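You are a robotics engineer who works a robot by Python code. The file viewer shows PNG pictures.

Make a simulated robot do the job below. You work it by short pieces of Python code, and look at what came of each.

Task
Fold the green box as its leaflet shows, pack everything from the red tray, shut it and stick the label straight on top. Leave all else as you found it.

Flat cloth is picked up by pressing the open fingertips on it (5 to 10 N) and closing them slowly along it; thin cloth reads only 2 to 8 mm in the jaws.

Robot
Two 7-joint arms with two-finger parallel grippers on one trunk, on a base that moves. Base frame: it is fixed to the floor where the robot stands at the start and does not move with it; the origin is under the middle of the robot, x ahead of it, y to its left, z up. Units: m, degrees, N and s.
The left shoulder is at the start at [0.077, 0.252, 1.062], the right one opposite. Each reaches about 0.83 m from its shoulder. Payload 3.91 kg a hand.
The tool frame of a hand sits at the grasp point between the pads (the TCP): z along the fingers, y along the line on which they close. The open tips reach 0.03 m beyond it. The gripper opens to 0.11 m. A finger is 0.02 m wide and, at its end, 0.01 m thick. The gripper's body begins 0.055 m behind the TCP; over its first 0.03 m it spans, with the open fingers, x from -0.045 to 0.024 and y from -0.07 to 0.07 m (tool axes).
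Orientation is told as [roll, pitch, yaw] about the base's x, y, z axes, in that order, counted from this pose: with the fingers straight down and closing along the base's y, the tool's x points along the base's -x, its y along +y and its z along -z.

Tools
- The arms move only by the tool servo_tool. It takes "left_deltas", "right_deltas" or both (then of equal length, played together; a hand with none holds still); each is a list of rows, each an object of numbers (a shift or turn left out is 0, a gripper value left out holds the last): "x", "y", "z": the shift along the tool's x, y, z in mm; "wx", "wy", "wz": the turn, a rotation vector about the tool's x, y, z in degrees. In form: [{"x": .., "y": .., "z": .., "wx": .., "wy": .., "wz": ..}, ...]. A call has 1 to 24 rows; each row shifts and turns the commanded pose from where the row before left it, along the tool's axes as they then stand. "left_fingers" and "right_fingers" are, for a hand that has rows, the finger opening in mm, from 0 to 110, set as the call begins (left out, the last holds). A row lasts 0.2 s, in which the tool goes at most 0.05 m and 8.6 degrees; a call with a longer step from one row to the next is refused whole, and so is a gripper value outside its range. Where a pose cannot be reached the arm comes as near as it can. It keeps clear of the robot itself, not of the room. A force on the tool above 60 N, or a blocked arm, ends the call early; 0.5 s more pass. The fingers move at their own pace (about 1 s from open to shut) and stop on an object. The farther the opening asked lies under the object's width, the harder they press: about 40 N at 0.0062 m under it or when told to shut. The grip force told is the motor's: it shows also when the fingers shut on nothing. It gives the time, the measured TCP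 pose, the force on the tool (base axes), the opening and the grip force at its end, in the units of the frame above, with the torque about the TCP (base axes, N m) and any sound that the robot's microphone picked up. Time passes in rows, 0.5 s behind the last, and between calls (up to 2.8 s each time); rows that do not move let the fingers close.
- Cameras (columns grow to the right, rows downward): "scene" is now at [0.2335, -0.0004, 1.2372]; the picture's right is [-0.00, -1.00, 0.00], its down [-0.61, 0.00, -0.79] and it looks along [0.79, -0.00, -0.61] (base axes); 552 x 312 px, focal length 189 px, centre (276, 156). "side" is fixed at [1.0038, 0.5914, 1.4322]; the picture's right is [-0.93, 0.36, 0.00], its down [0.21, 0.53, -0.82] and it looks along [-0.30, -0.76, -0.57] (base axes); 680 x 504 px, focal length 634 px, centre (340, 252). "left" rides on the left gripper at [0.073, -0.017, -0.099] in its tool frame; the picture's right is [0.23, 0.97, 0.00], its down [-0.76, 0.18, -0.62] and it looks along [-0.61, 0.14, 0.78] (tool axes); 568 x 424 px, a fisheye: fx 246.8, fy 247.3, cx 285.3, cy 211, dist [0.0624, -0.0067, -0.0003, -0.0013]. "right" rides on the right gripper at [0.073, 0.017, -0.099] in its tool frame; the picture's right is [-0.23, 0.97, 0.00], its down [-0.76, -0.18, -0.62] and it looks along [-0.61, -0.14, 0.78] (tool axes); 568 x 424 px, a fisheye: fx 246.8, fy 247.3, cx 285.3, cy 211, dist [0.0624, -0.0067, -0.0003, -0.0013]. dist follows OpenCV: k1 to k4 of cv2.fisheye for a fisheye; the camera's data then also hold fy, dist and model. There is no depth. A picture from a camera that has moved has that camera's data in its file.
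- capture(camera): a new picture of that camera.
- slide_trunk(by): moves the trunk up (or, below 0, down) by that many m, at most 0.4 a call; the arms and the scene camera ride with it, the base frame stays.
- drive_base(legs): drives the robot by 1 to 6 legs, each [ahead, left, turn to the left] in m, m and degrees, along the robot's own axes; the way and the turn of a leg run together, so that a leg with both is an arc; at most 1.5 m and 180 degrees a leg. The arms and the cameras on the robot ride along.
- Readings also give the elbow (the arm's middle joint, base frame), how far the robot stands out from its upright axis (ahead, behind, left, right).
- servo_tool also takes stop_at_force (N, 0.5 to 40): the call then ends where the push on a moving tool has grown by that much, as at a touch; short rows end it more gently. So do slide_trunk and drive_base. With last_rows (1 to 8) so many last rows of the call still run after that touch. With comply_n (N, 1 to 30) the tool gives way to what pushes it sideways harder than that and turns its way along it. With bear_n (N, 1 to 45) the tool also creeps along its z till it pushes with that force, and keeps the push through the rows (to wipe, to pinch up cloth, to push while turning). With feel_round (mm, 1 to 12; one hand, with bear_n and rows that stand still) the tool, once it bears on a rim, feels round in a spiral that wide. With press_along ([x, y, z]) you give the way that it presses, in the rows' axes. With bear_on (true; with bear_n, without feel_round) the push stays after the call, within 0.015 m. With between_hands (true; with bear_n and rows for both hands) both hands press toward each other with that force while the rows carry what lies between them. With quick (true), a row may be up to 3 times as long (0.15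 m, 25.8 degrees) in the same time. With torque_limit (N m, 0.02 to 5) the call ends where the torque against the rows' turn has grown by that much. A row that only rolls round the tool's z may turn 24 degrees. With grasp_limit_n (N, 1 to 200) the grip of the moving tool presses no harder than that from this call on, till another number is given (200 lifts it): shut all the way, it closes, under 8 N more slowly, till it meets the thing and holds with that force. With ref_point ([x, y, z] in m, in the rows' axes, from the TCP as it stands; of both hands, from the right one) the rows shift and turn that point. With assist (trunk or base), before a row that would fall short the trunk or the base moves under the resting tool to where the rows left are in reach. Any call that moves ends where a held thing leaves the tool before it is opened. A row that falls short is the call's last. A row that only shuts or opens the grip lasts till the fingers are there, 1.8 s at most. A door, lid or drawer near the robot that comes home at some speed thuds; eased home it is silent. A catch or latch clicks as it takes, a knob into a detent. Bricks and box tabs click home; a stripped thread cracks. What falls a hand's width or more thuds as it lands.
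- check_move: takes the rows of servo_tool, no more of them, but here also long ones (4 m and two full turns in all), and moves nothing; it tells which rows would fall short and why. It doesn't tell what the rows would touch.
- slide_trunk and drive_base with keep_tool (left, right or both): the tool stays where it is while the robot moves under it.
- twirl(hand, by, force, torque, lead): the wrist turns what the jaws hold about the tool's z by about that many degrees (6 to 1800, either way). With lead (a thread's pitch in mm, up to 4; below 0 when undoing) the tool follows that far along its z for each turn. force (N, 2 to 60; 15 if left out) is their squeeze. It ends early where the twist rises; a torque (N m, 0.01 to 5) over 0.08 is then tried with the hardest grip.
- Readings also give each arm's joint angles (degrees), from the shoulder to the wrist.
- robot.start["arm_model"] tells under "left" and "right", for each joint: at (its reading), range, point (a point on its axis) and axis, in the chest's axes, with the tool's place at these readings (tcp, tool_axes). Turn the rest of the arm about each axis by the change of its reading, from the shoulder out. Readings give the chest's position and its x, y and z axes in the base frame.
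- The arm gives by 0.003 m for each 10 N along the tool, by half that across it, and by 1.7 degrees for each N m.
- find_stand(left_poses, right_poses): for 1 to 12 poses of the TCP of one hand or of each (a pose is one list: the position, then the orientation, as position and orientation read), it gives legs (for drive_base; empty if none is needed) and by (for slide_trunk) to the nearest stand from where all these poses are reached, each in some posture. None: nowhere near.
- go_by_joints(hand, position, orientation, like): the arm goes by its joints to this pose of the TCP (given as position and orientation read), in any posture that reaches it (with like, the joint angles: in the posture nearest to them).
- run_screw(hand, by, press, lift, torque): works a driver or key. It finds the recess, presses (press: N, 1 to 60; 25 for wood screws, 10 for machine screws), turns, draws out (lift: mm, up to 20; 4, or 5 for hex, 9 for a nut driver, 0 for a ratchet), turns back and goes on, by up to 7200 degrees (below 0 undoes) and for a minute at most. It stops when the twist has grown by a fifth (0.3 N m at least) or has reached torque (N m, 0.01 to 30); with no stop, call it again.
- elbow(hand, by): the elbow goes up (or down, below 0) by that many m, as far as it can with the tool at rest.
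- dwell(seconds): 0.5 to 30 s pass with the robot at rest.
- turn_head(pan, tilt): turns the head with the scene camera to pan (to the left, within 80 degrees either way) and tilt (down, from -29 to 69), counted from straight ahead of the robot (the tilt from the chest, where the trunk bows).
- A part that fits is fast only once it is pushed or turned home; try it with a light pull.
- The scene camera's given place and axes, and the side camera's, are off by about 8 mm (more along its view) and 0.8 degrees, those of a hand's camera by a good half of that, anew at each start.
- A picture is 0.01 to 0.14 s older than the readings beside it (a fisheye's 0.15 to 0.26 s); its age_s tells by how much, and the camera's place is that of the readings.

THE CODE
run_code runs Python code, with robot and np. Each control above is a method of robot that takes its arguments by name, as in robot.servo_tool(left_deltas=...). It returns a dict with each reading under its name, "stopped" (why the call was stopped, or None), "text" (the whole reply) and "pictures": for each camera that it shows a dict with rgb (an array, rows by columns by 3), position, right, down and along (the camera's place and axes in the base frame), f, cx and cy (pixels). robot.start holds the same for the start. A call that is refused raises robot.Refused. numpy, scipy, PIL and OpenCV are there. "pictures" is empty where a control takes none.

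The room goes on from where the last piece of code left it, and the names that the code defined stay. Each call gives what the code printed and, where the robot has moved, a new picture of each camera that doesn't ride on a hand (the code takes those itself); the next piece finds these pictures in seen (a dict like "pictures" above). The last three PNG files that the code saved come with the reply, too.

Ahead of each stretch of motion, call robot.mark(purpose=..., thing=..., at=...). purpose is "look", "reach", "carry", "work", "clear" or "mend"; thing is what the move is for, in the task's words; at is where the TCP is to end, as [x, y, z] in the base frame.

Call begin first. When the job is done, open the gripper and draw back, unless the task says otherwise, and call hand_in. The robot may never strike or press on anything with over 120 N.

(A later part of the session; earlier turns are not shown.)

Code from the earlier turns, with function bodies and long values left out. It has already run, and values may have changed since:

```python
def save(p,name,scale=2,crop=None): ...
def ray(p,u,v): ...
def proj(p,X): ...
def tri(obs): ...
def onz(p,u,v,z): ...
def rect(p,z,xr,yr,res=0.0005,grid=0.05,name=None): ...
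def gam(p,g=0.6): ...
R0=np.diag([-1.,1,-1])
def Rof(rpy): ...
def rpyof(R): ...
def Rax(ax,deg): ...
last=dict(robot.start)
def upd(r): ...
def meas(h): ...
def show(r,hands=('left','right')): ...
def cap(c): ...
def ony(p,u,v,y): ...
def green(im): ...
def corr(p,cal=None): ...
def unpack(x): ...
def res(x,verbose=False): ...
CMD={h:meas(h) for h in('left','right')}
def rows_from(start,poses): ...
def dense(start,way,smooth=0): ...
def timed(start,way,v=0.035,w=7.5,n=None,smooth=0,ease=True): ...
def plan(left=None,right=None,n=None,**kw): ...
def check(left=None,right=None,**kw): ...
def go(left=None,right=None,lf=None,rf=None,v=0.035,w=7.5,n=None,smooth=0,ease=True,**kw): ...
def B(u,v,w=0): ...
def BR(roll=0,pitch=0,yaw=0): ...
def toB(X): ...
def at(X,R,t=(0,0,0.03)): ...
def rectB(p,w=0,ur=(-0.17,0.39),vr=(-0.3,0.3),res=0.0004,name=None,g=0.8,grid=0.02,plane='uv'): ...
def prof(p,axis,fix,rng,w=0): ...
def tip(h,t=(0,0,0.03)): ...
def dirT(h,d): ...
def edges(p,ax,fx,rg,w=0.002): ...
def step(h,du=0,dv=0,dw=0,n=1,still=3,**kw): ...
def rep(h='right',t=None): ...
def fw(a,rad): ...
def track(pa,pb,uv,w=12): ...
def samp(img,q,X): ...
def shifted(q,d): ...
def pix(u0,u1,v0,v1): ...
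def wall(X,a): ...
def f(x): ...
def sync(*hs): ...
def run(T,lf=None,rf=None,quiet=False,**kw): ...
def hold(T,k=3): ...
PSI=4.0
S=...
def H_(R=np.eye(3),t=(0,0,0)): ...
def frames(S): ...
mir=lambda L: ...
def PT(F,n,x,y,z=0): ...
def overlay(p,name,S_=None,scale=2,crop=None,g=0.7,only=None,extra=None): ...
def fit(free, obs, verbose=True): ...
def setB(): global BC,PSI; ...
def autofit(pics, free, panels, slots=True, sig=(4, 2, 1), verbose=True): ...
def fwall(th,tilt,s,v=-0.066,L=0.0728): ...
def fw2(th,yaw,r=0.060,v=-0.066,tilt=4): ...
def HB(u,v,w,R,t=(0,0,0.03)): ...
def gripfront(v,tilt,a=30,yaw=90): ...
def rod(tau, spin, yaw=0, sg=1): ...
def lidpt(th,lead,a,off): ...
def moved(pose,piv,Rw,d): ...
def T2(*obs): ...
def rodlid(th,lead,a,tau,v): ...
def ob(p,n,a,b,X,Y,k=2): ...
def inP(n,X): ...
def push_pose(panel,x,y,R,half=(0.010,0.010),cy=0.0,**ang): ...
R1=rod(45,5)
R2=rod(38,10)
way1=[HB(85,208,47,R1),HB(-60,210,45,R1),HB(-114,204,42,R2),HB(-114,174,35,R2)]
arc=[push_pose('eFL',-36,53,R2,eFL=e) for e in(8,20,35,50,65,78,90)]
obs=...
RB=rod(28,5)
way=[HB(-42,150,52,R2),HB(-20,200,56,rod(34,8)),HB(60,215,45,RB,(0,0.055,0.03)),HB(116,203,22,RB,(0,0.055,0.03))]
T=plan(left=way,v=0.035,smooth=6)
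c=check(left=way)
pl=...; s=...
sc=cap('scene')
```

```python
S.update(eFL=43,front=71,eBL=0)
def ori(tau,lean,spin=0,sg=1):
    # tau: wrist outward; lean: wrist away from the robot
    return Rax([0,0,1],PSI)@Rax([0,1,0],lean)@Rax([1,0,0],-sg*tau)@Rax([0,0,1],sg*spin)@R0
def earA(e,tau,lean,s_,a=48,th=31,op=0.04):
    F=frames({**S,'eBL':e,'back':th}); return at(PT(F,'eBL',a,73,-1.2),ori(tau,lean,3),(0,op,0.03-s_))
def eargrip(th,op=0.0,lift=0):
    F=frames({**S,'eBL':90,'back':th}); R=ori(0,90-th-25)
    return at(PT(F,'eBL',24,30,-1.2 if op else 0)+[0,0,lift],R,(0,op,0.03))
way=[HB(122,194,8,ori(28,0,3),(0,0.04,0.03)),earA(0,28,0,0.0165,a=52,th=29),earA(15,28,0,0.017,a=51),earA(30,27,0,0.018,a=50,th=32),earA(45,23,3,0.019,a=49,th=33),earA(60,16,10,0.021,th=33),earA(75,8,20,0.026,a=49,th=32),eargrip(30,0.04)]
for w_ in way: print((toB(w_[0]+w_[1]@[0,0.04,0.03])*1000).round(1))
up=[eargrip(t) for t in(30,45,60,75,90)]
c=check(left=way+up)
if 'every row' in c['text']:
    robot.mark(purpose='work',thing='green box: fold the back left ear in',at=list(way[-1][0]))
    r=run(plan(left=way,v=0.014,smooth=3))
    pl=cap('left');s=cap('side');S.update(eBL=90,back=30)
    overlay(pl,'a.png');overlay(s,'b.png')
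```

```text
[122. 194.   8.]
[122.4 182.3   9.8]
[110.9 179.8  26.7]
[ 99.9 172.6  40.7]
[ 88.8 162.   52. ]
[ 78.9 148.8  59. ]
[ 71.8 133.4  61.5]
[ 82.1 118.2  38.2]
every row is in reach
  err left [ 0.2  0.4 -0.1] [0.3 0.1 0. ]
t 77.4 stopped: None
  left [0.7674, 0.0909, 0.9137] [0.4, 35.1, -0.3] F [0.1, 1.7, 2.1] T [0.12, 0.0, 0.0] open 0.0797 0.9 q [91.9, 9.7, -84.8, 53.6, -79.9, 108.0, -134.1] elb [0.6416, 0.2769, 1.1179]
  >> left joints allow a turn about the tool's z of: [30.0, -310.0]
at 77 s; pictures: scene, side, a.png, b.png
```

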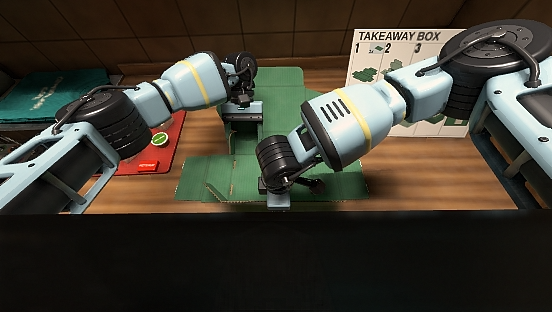

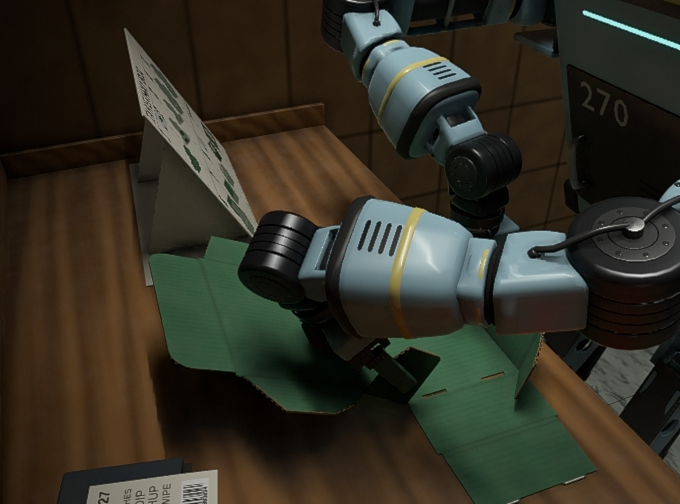

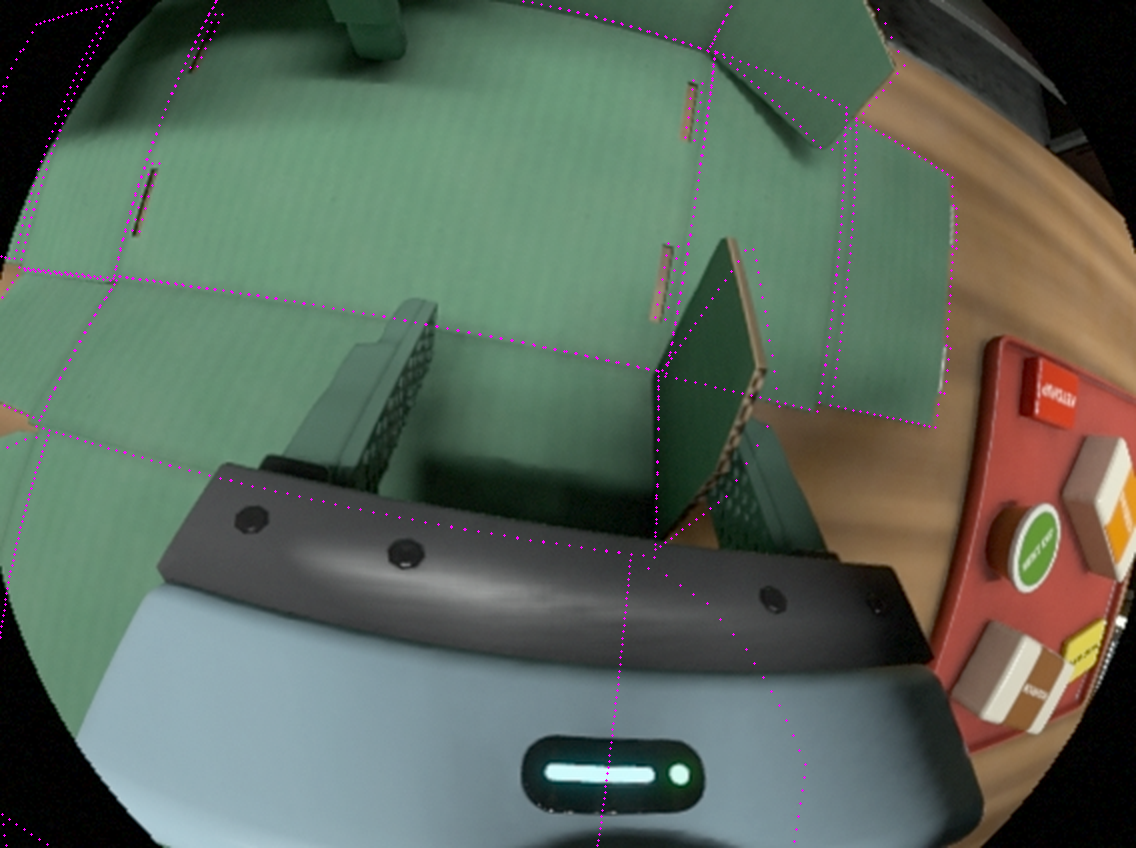

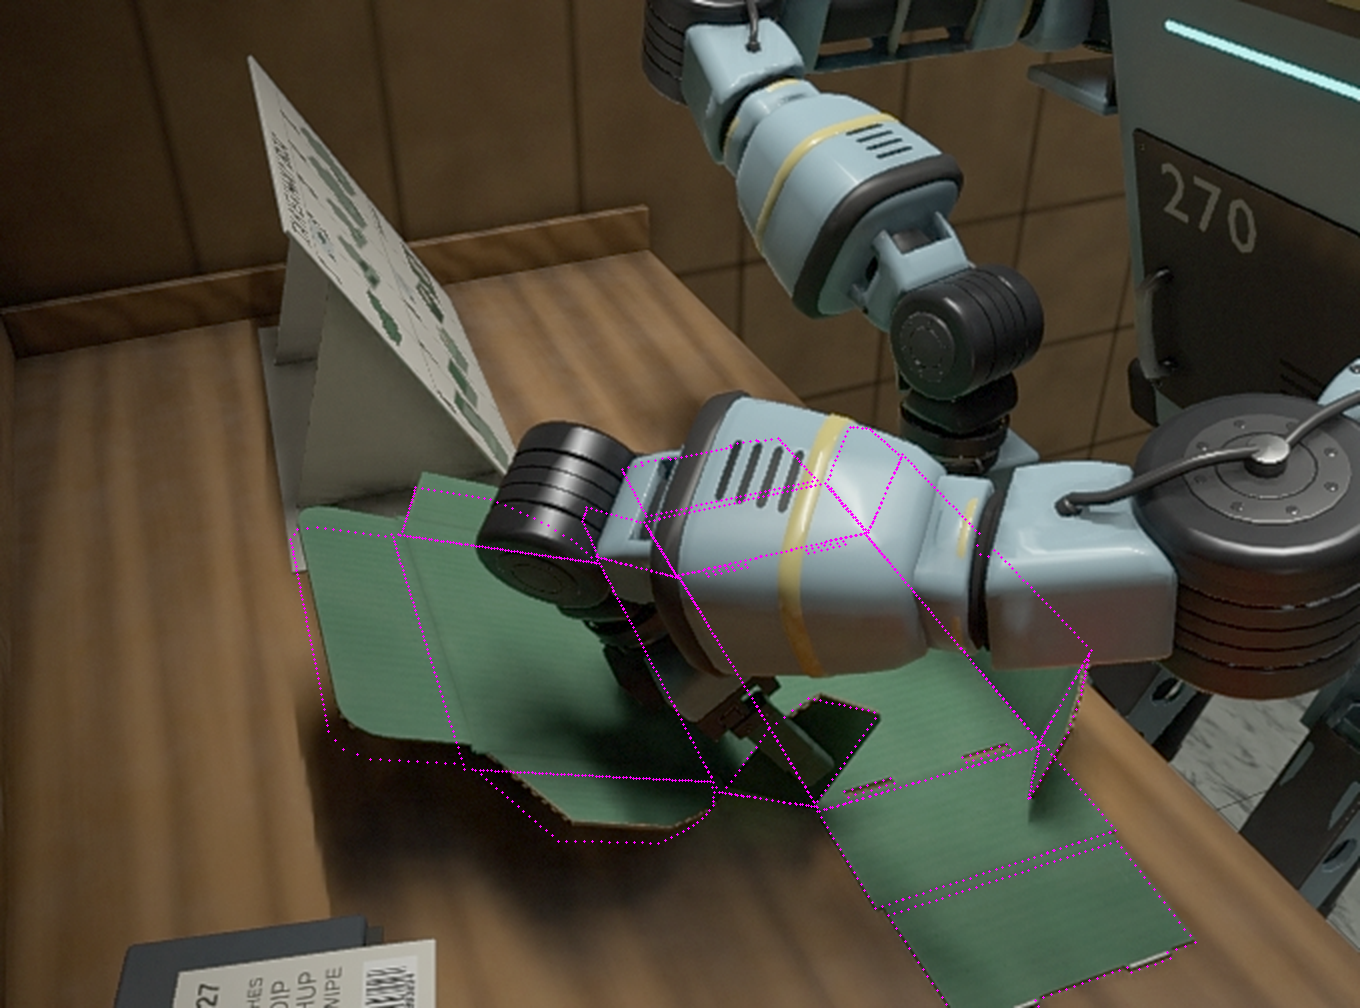

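```python
robot.mark(purpose='reach',thing='green box: grip the back left ear',at=list(eargrip(30)[0]))
p0,R_=CMD['left']; p1_=eargrip(30)[0]
r=run({'left':[(p0+(p1_-p0)*f,R_) for f in(0.2,0.5,0.8,1,1)]},lf=0)
pl=cap('left');s=cap('side')
autofit([s],['back','lid'],['tuck','flapR','flapL'],slots=False,sig=(3,2,1))
overlay(pl,'a.png');overlay(s,'b.png')
```

```text
err left [ 1.4 -2.3  1.7] [ 0.2 -0.3 -0.3]
t 78.6 stopped: None
  left [0.769, 0.127, 0.9155] [0.2, 34.7, -0.7] F [1.7, -2.1, 2.8] T [-0.04, -0.09, -0.18] open 0.0024 39.7 q [94.1, 15.5, -89.6, 58.1, -76.2, 105.7, -136.1] elb [0.639, 0.3091, 1.1295]
  >> left joints allow a turn about the tool's z of: [30.0, -320.0]
{'back': 42.8664, 'lid': -22.9254} 32.1
at 79 s; pictures: scene, side, a.png, b.png
```

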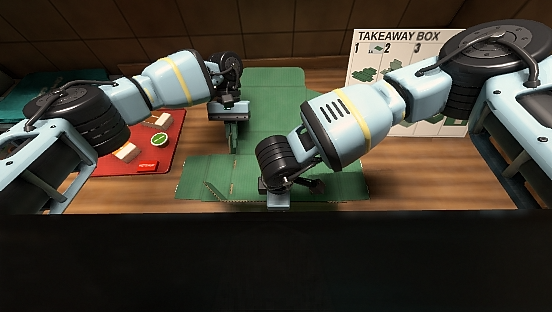

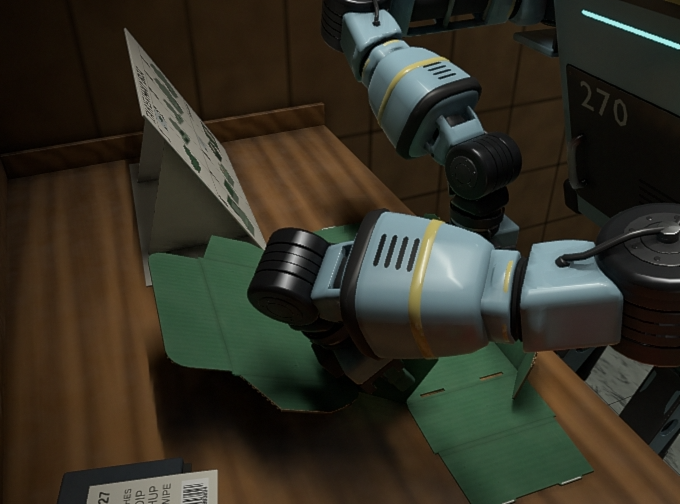

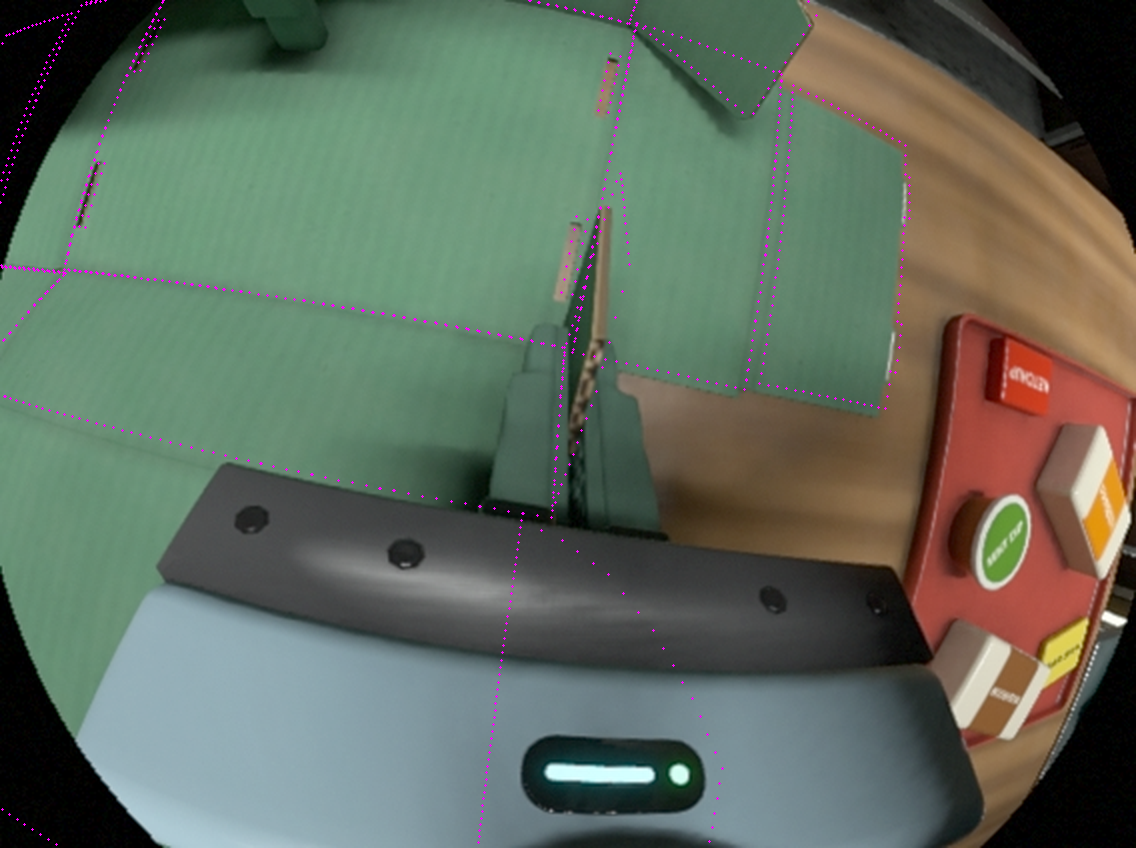

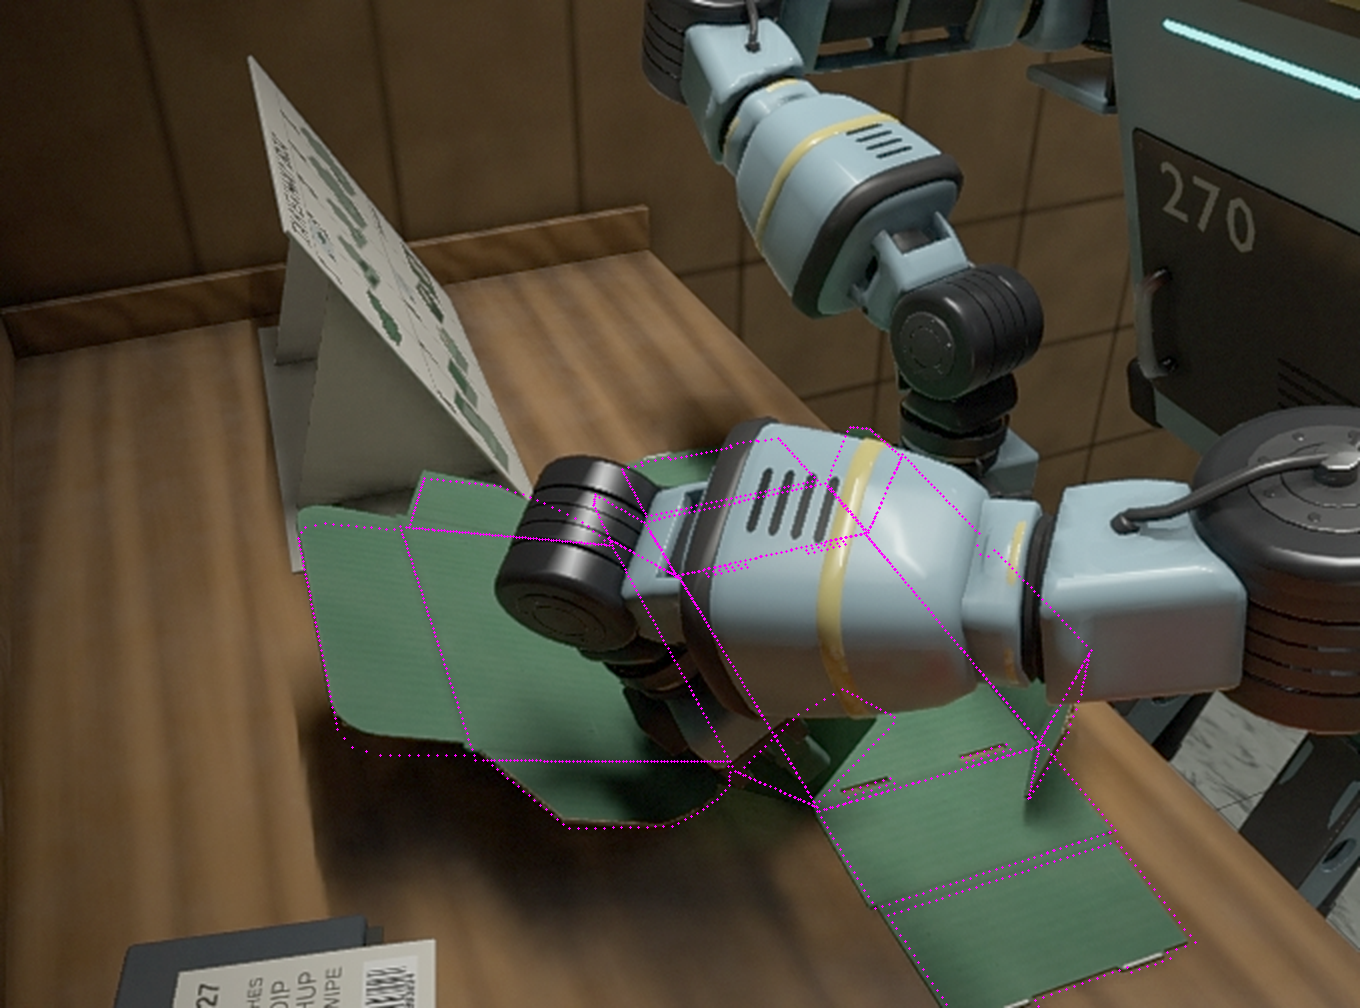

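```python
S.update(back=33,lid=-6)
obs=[ob(pl,'eBL',55,73,598,342),ob(pl,'eBL',6,73,605,210),ob(pl,'base',40.3,114,568,262),ob(pl,'base',-40.3,114,607,87),ob(pl,'base',40.3,-114,88,193),ob(pl,'inL',70.5,71.6,880,414),ob(pl,'inL',-70.5,71.6,905,152),
 ob(s,'base',40.3,114,866,784),ob(s,'base',-40.3,114,984,751),ob(s,'inL',-70.5,71.6,1188,940),ob(s,'inR',-70.5,71.6,623,466)]
fit(['x','y','psi','back','eBL'],obs); setB()
def hinge_turn(pose,piv,axis,deg,n=12,d=(0,0,0)): return [moved(pose,piv,Rax(axis,deg*(i+1)/n+1e-9),np.array(d)*(i+1)/n) for i in range(n)]
sync('left')
Rv=Rax([0,0,1],PSI)@[0,1,0]
wayL=hinge_turn(CMD['left'],B(0.0763,0,0.0003),Rv,-(90-S['back']),d=(0,0,0.001))
RR2=rod(38,10,sg=-1)
wayR=[HB(-74,-24,50,BR(0,0,88)),HB(-80,-60,95,BR(5,0,70)),HB(-112,-150,100,rod(28,-20,sg=-1)),HB(-122,-176,70,rod(36,0,sg=-1)),HB(-114,-174,35,RR2)]
c=check(left=wayL[1::2],right=wayR)
```

```text
{'x': np.float64(0.6685), 'y': np.float64(0.0114), 'psi': np.float64(-1.1421), 'back': np.float64(33.6448), 'eBL': np.float64(90.63)} res [-0.4  1.4  1.2 -3.9 -0.2 -0.9 -0.8 -0.5  0.3  1.  -0.   1.2 -0.6 -0.3 -0.9  1.  -1.1  1.  -0.3  1.7 -0.1  0.7]
right hand would fall short: row 3, 4 (row 3: joint 4 at its end (1 is at the shoulder); short by 0.012 m and 6.0 degrees; another posture of the arm reaches the last pose; with assist the robot looks for a place from which the rows are in reach)
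at 79 s; pictures: scene, side
```

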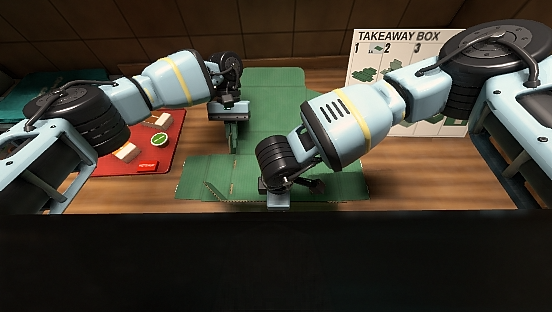

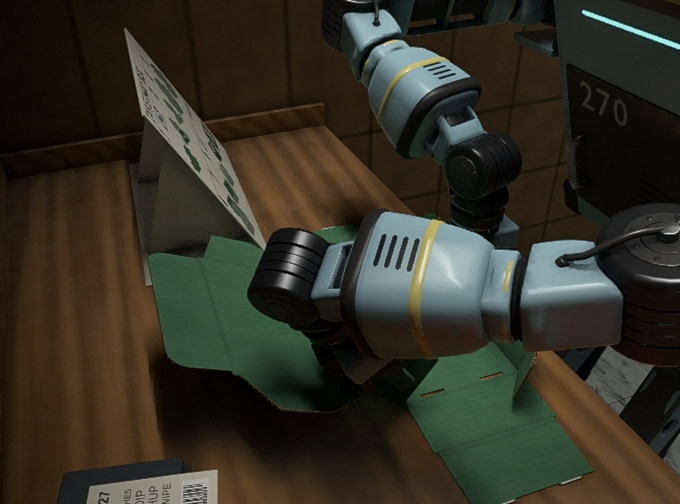

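```python
wayR=[HB(-74,-24,55,BR(0,2,88)),HB(-76,-50,100,BR(4,6,75)),HB(-100,-140,100,ori(30,14,-15,sg=-1))]
RR2=ori(38,10,8,sg=-1)
wayR2=[HB(-120,-172,70,ori(36,12,0,sg=-1)),HB(-115,-174,35,RR2)]
arcR=[push_pose('eFR',36,53,RR2,eFR=e,front=f_) for e,f_ in((8,74),(20,78),(35,80),(50,80),(65,78),(80,75),(95,71),(110,67),(122,64),(134,62))]
c=check(left=wayL[1::2],right=wayR+wayR2+arcR)
if 'every row' in c['text']:
    robot.mark(purpose='work',thing='green box: turn the back wall upright by its ear and hold it',at=list(wayL[-1][0]))
    r=go(left=wayL,right=wayR,smooth=0); sync('right')
    print(tip('left'),tip('right'))
    pl=cap('left');s=cap('side');S.update(back=90,lid=-3)
    overlay(pl,'a.png');overlay(s,'b.png')
```

```text
every row is in reach
  err left [-0.3  1.7 -0.2] [0.2 0.7 0.3]
  err right [ 3.   0.2 -2.5] [-0.1  1.5  0.3]
t 82.4 stopped: None
  left [0.7059, 0.1303, 0.905] [0.0, -21.0, -0.5] F [0.4, 1.2, 0.8] T [0.02, 0.09, -0.01] open 0.0022 40.3 q [93.4, 37.5, -97.4, 122.3, -130.3, 81.8, -90.9] elb [0.5949, 0.4321, 1.1293]
  right [0.5747, -0.1415, 0.9737] [32.5, 7.7, 12.2] F [0.0, -0.9, -0.3] T [-0.01, 0.0, 0.03] open 0.0597 0.0 q [109.5, 58.6, -107.2, 134.1, -76.2, 53.1, -124.1] elb [0.5188, -0.5203, 1.2033]
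  >> left joints allow a turn about the tool's z of: [110.0, -300.0]
  >> right joints allow a turn about the tool's z of: [310.0, -50.0]
[ 45.8 119.8  26. ] [ -97.7 -139.8   97.6]
at 82 s; pictures: scene, side, a.png, b.png
```

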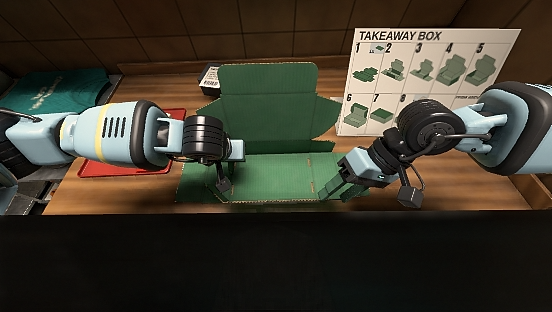

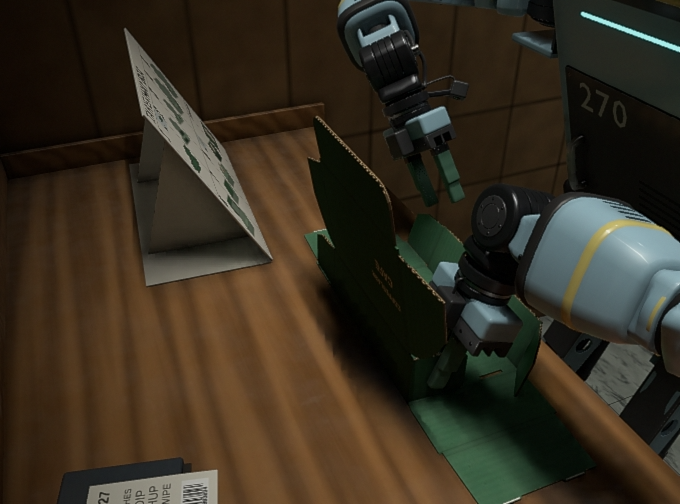

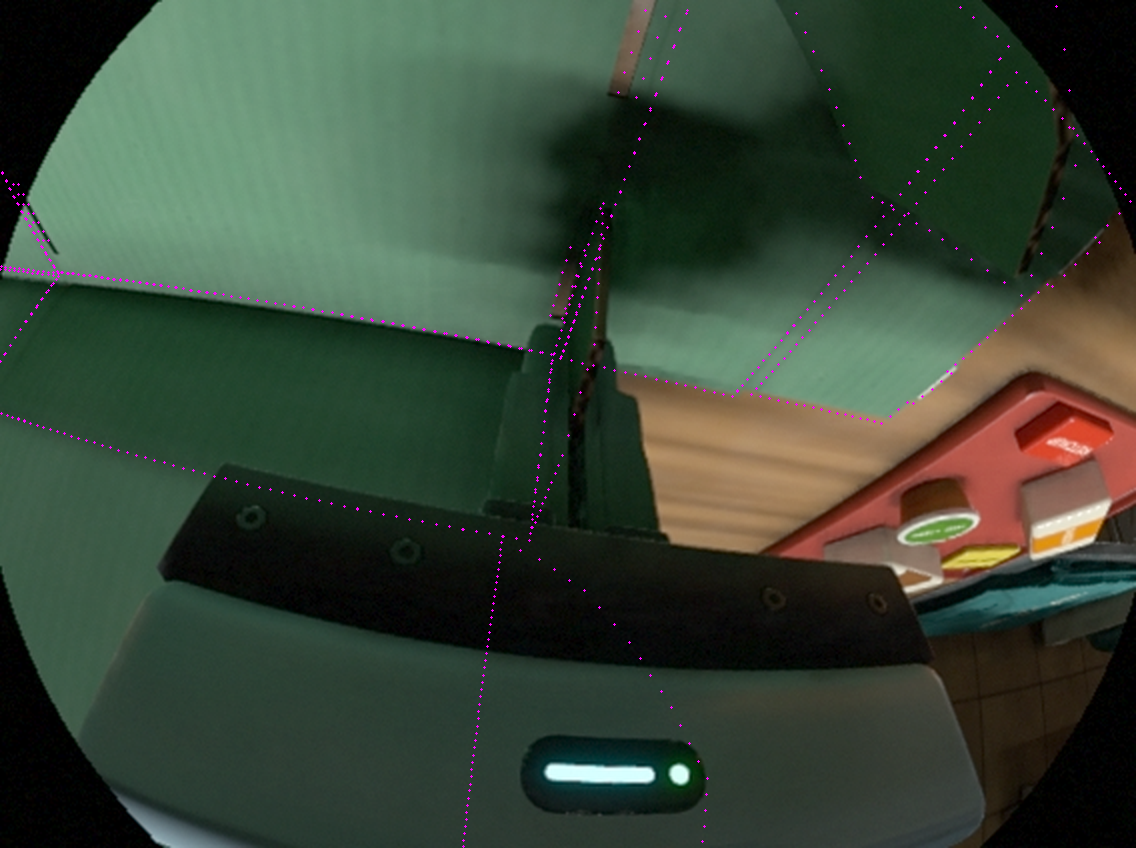

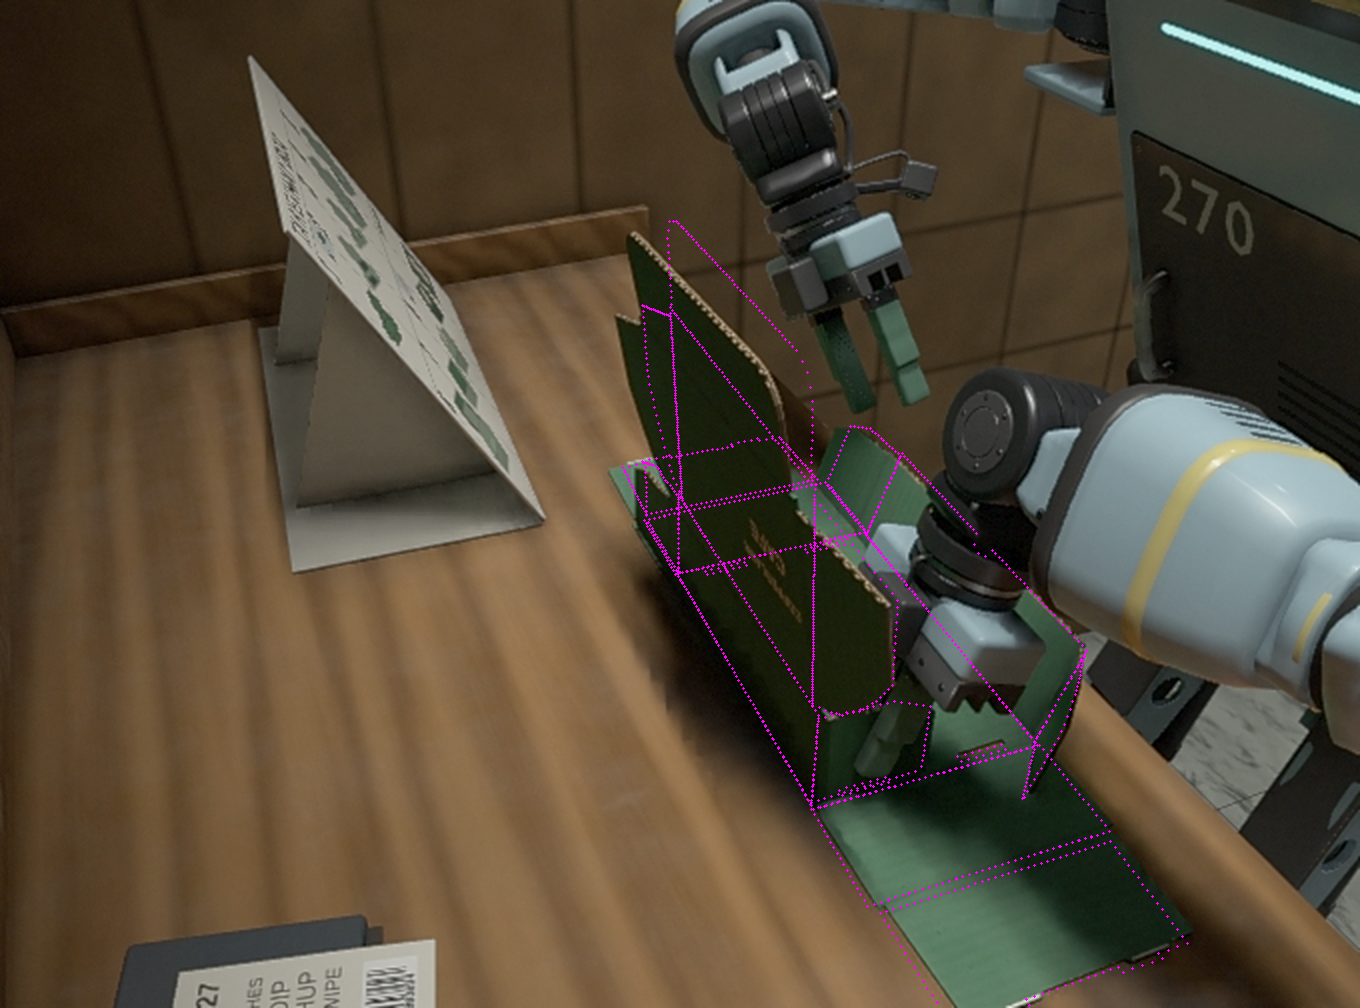

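```python
def bear(h,N,rows=5,lead=0.002,d=(0,0,-1),on=True):
    dd=np.array(dirT(h,d)); R_=[dict(x=float(dd[0]*lead*1000),y=float(dd[1]*lead*1000),z=float(dd[2]*lead*1000))]+[{}]*(rows-1)
    r=upd(robot.servo_tool(**{h+'_deltas':R_},bear_n=N,bear_on=on,press_along=[float(a) for a in dd])); show(r,(h,)); sync(h); return r
Lhold=CMD['left']
r=bear('left',25,rows=6,lead=0.004); print(tip('left'))
pl=cap('left');s=cap('side');p=cap('right');sc=cap('scene')
S.update(back=90,lid=-10,psi=0)
autofit([s,p,sc],['x','y','psi'],['inL','inR'],sig=(3,2,1))
overlay(p,'a.png');overlay(s,'b.png');overlay(sc,'c.png',scale=6,crop=(160,50,390,215))
```

```text
t 83.8 stopped: None
  left [0.7054, 0.1291, 0.9046] [-0.1, -21.8, -0.5] F [-2.0, 2.6, 22.1] T [0.07, 0.08, 0.01] open 0.0022 39.8 q [93.1, 37.5, -97.5, 122.4, -131.3, 81.8, -90.6] elb [0.5922, 0.4316, 1.1281]
  >> left joints allow a turn about the tool's z of: [110.0, -300.0]
[ 45.7 118.5  25.7]
{'x': 0.6718, 'y': 0.0106, 'psi': 1.1911} 183.5
at 84 s; pictures: scene, side, a.png, b.png, c.png
```

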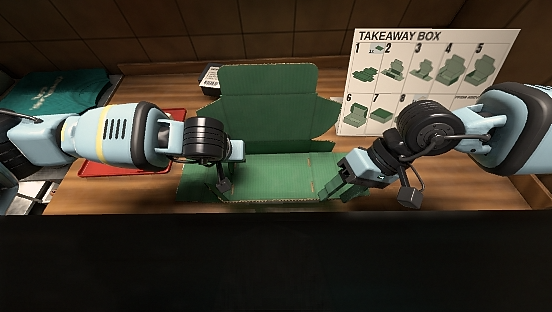

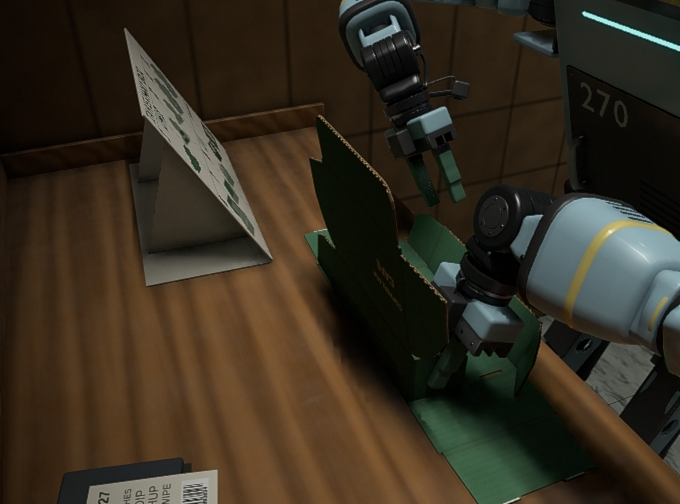

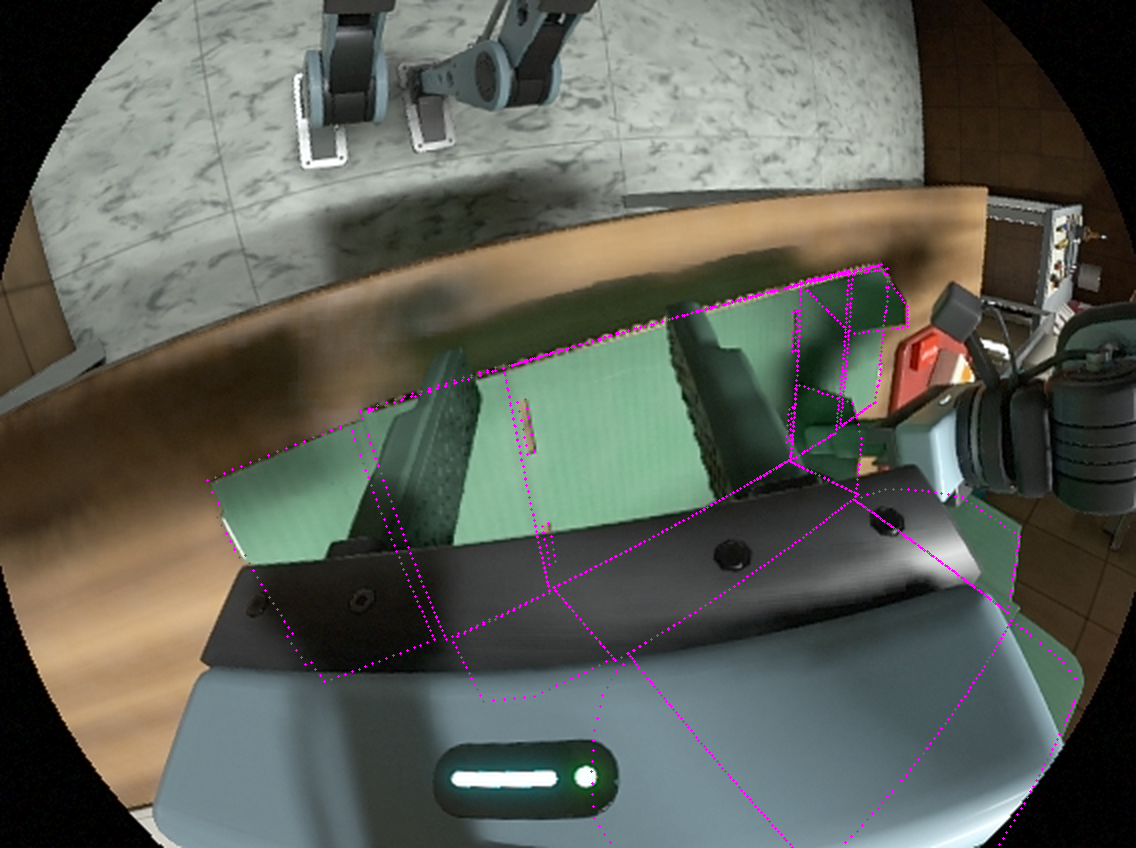

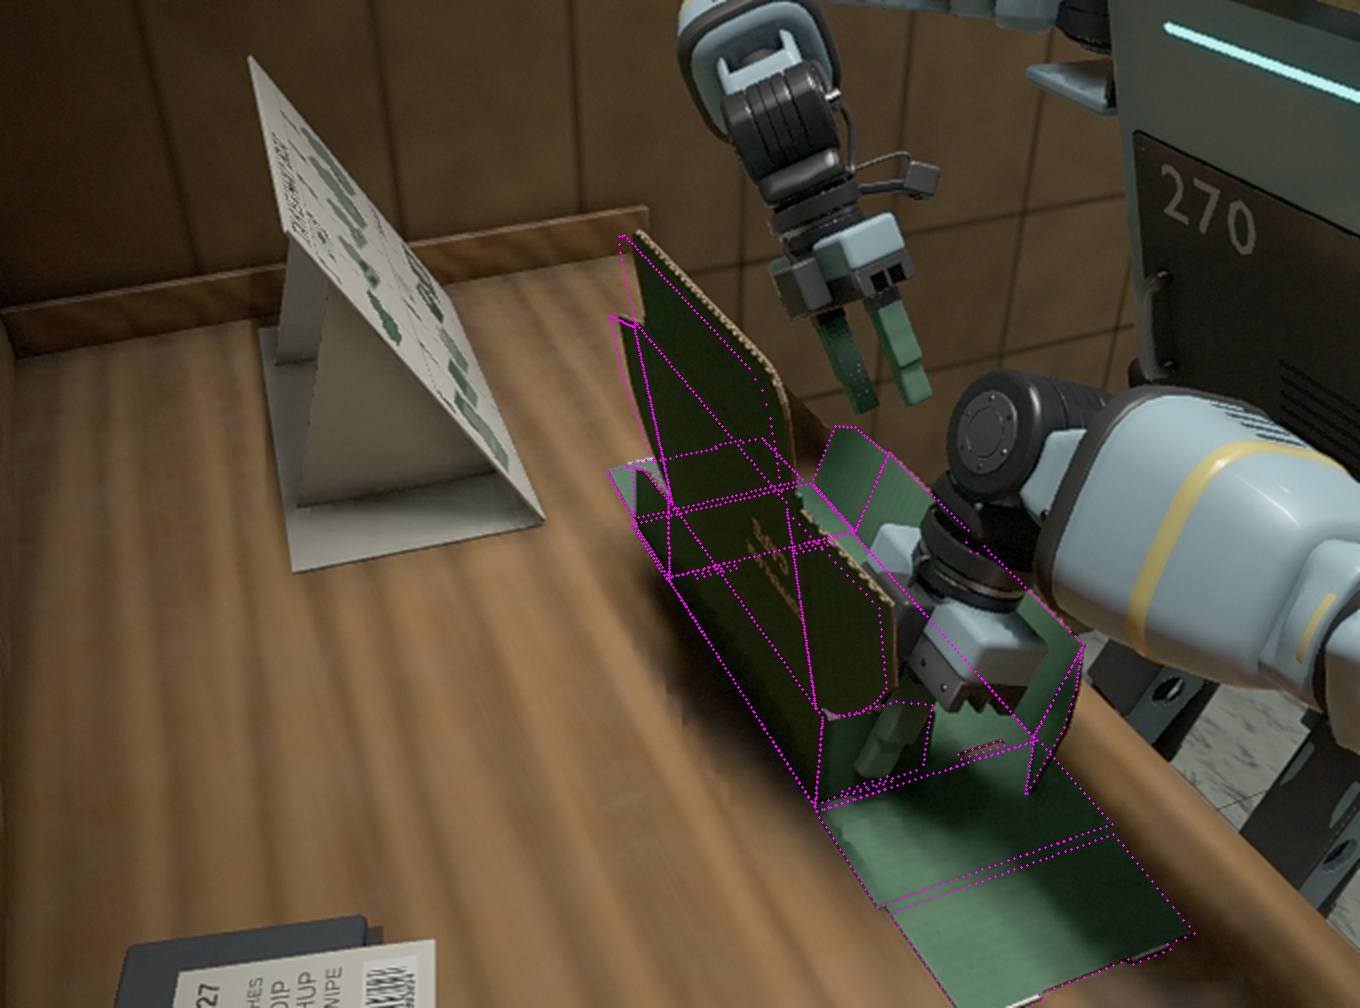

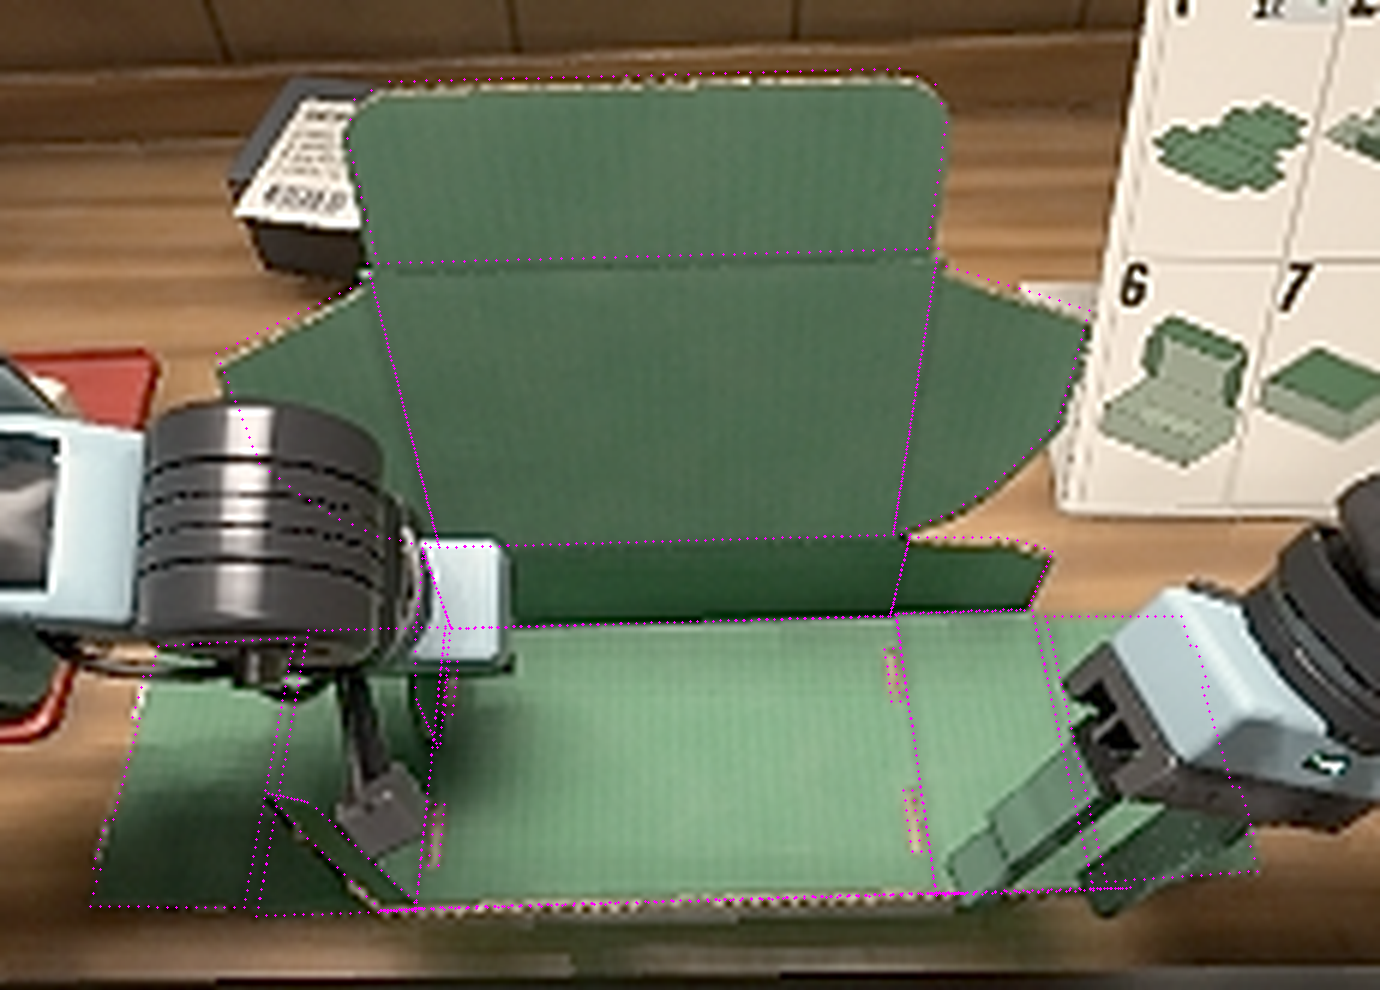

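```python
setB()
RR2=ori(38,10,8,sg=-1); RR3=ori(45,0,8,sg=-1)
wayR2=[HB(-122,-172,72,ori(36,12,0,sg=-1)),HB(-115,-174,35,RR2)]
arcF=[push_pose('eFR',36,53,RR2,eFR=e,front=f_) for e,f_ in((8,74),(20,78),(35,80),(50,80),(65,78),(80,75),(95,72),(110,69),(122,67),(134,66))]
trans=[push_pose('eFR',36,58,RR2,eFR=105,front=70),push_pose('eFR',36,68,RR2,eFR=75,front=71),HB(-10,-185,50,ori(42,5,8,sg=-1)),HB(55,-209,42,RR3),HB(97,-206,38,RR3),HB(95,-172,36,RR3)]
arcB=[push_pose('eBR',-38,53,RR3,eBR=e) for e in(5,20,35,50,65,80,95,110,122,134)]
c=check(right=wayR2+arcF[::2]+arcF[-1:]+trans+arcB[::2]+arcB[-1:])
if 'every row' in c['text']:
    robot.mark(purpose='work',thing='green box: fold the front right ear in',at=list(arcF[-1][0]))
    TR=timed(CMD['right'],wayR2+arcF[:1],v=0.025,smooth=4); TR+=timed(TR[-1],arcF[1:],v=0.018,smooth=2)
    r=run({'right':TR},rf=0); print(last['left_contact_force'])
    p=cap('right');sc=cap('scene');s=cap('side')
    S.update(eFR=134,front=66)
    overlay(p,'a.png');overlay(sc,'c.png',scale=6,crop=(160,50,390,215))
```

```text
every row is in reach
  err right [1.2 0.2 2. ] [-0.1 -0.1 -0.2]
t 87.8 stopped: None
  right [0.6295, -0.0959, 0.9276] [36.5, 14.7, -5.5] F [-0.9, -1.1, 0.4] T [0.0, -0.01, 0.02] open 0.0002 31.0 q [103.8, 48.9, -110.7, 121.4, -77.8, 39.2, -110.7] elb [0.5601, -0.4845, 1.1768]
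  >> right joints allow a turn about the tool's z of: [320.0, -60.0]
[-2.6, 3.0, 24.8]
at 88 s; pictures: scene, side, a.png, c.png
```

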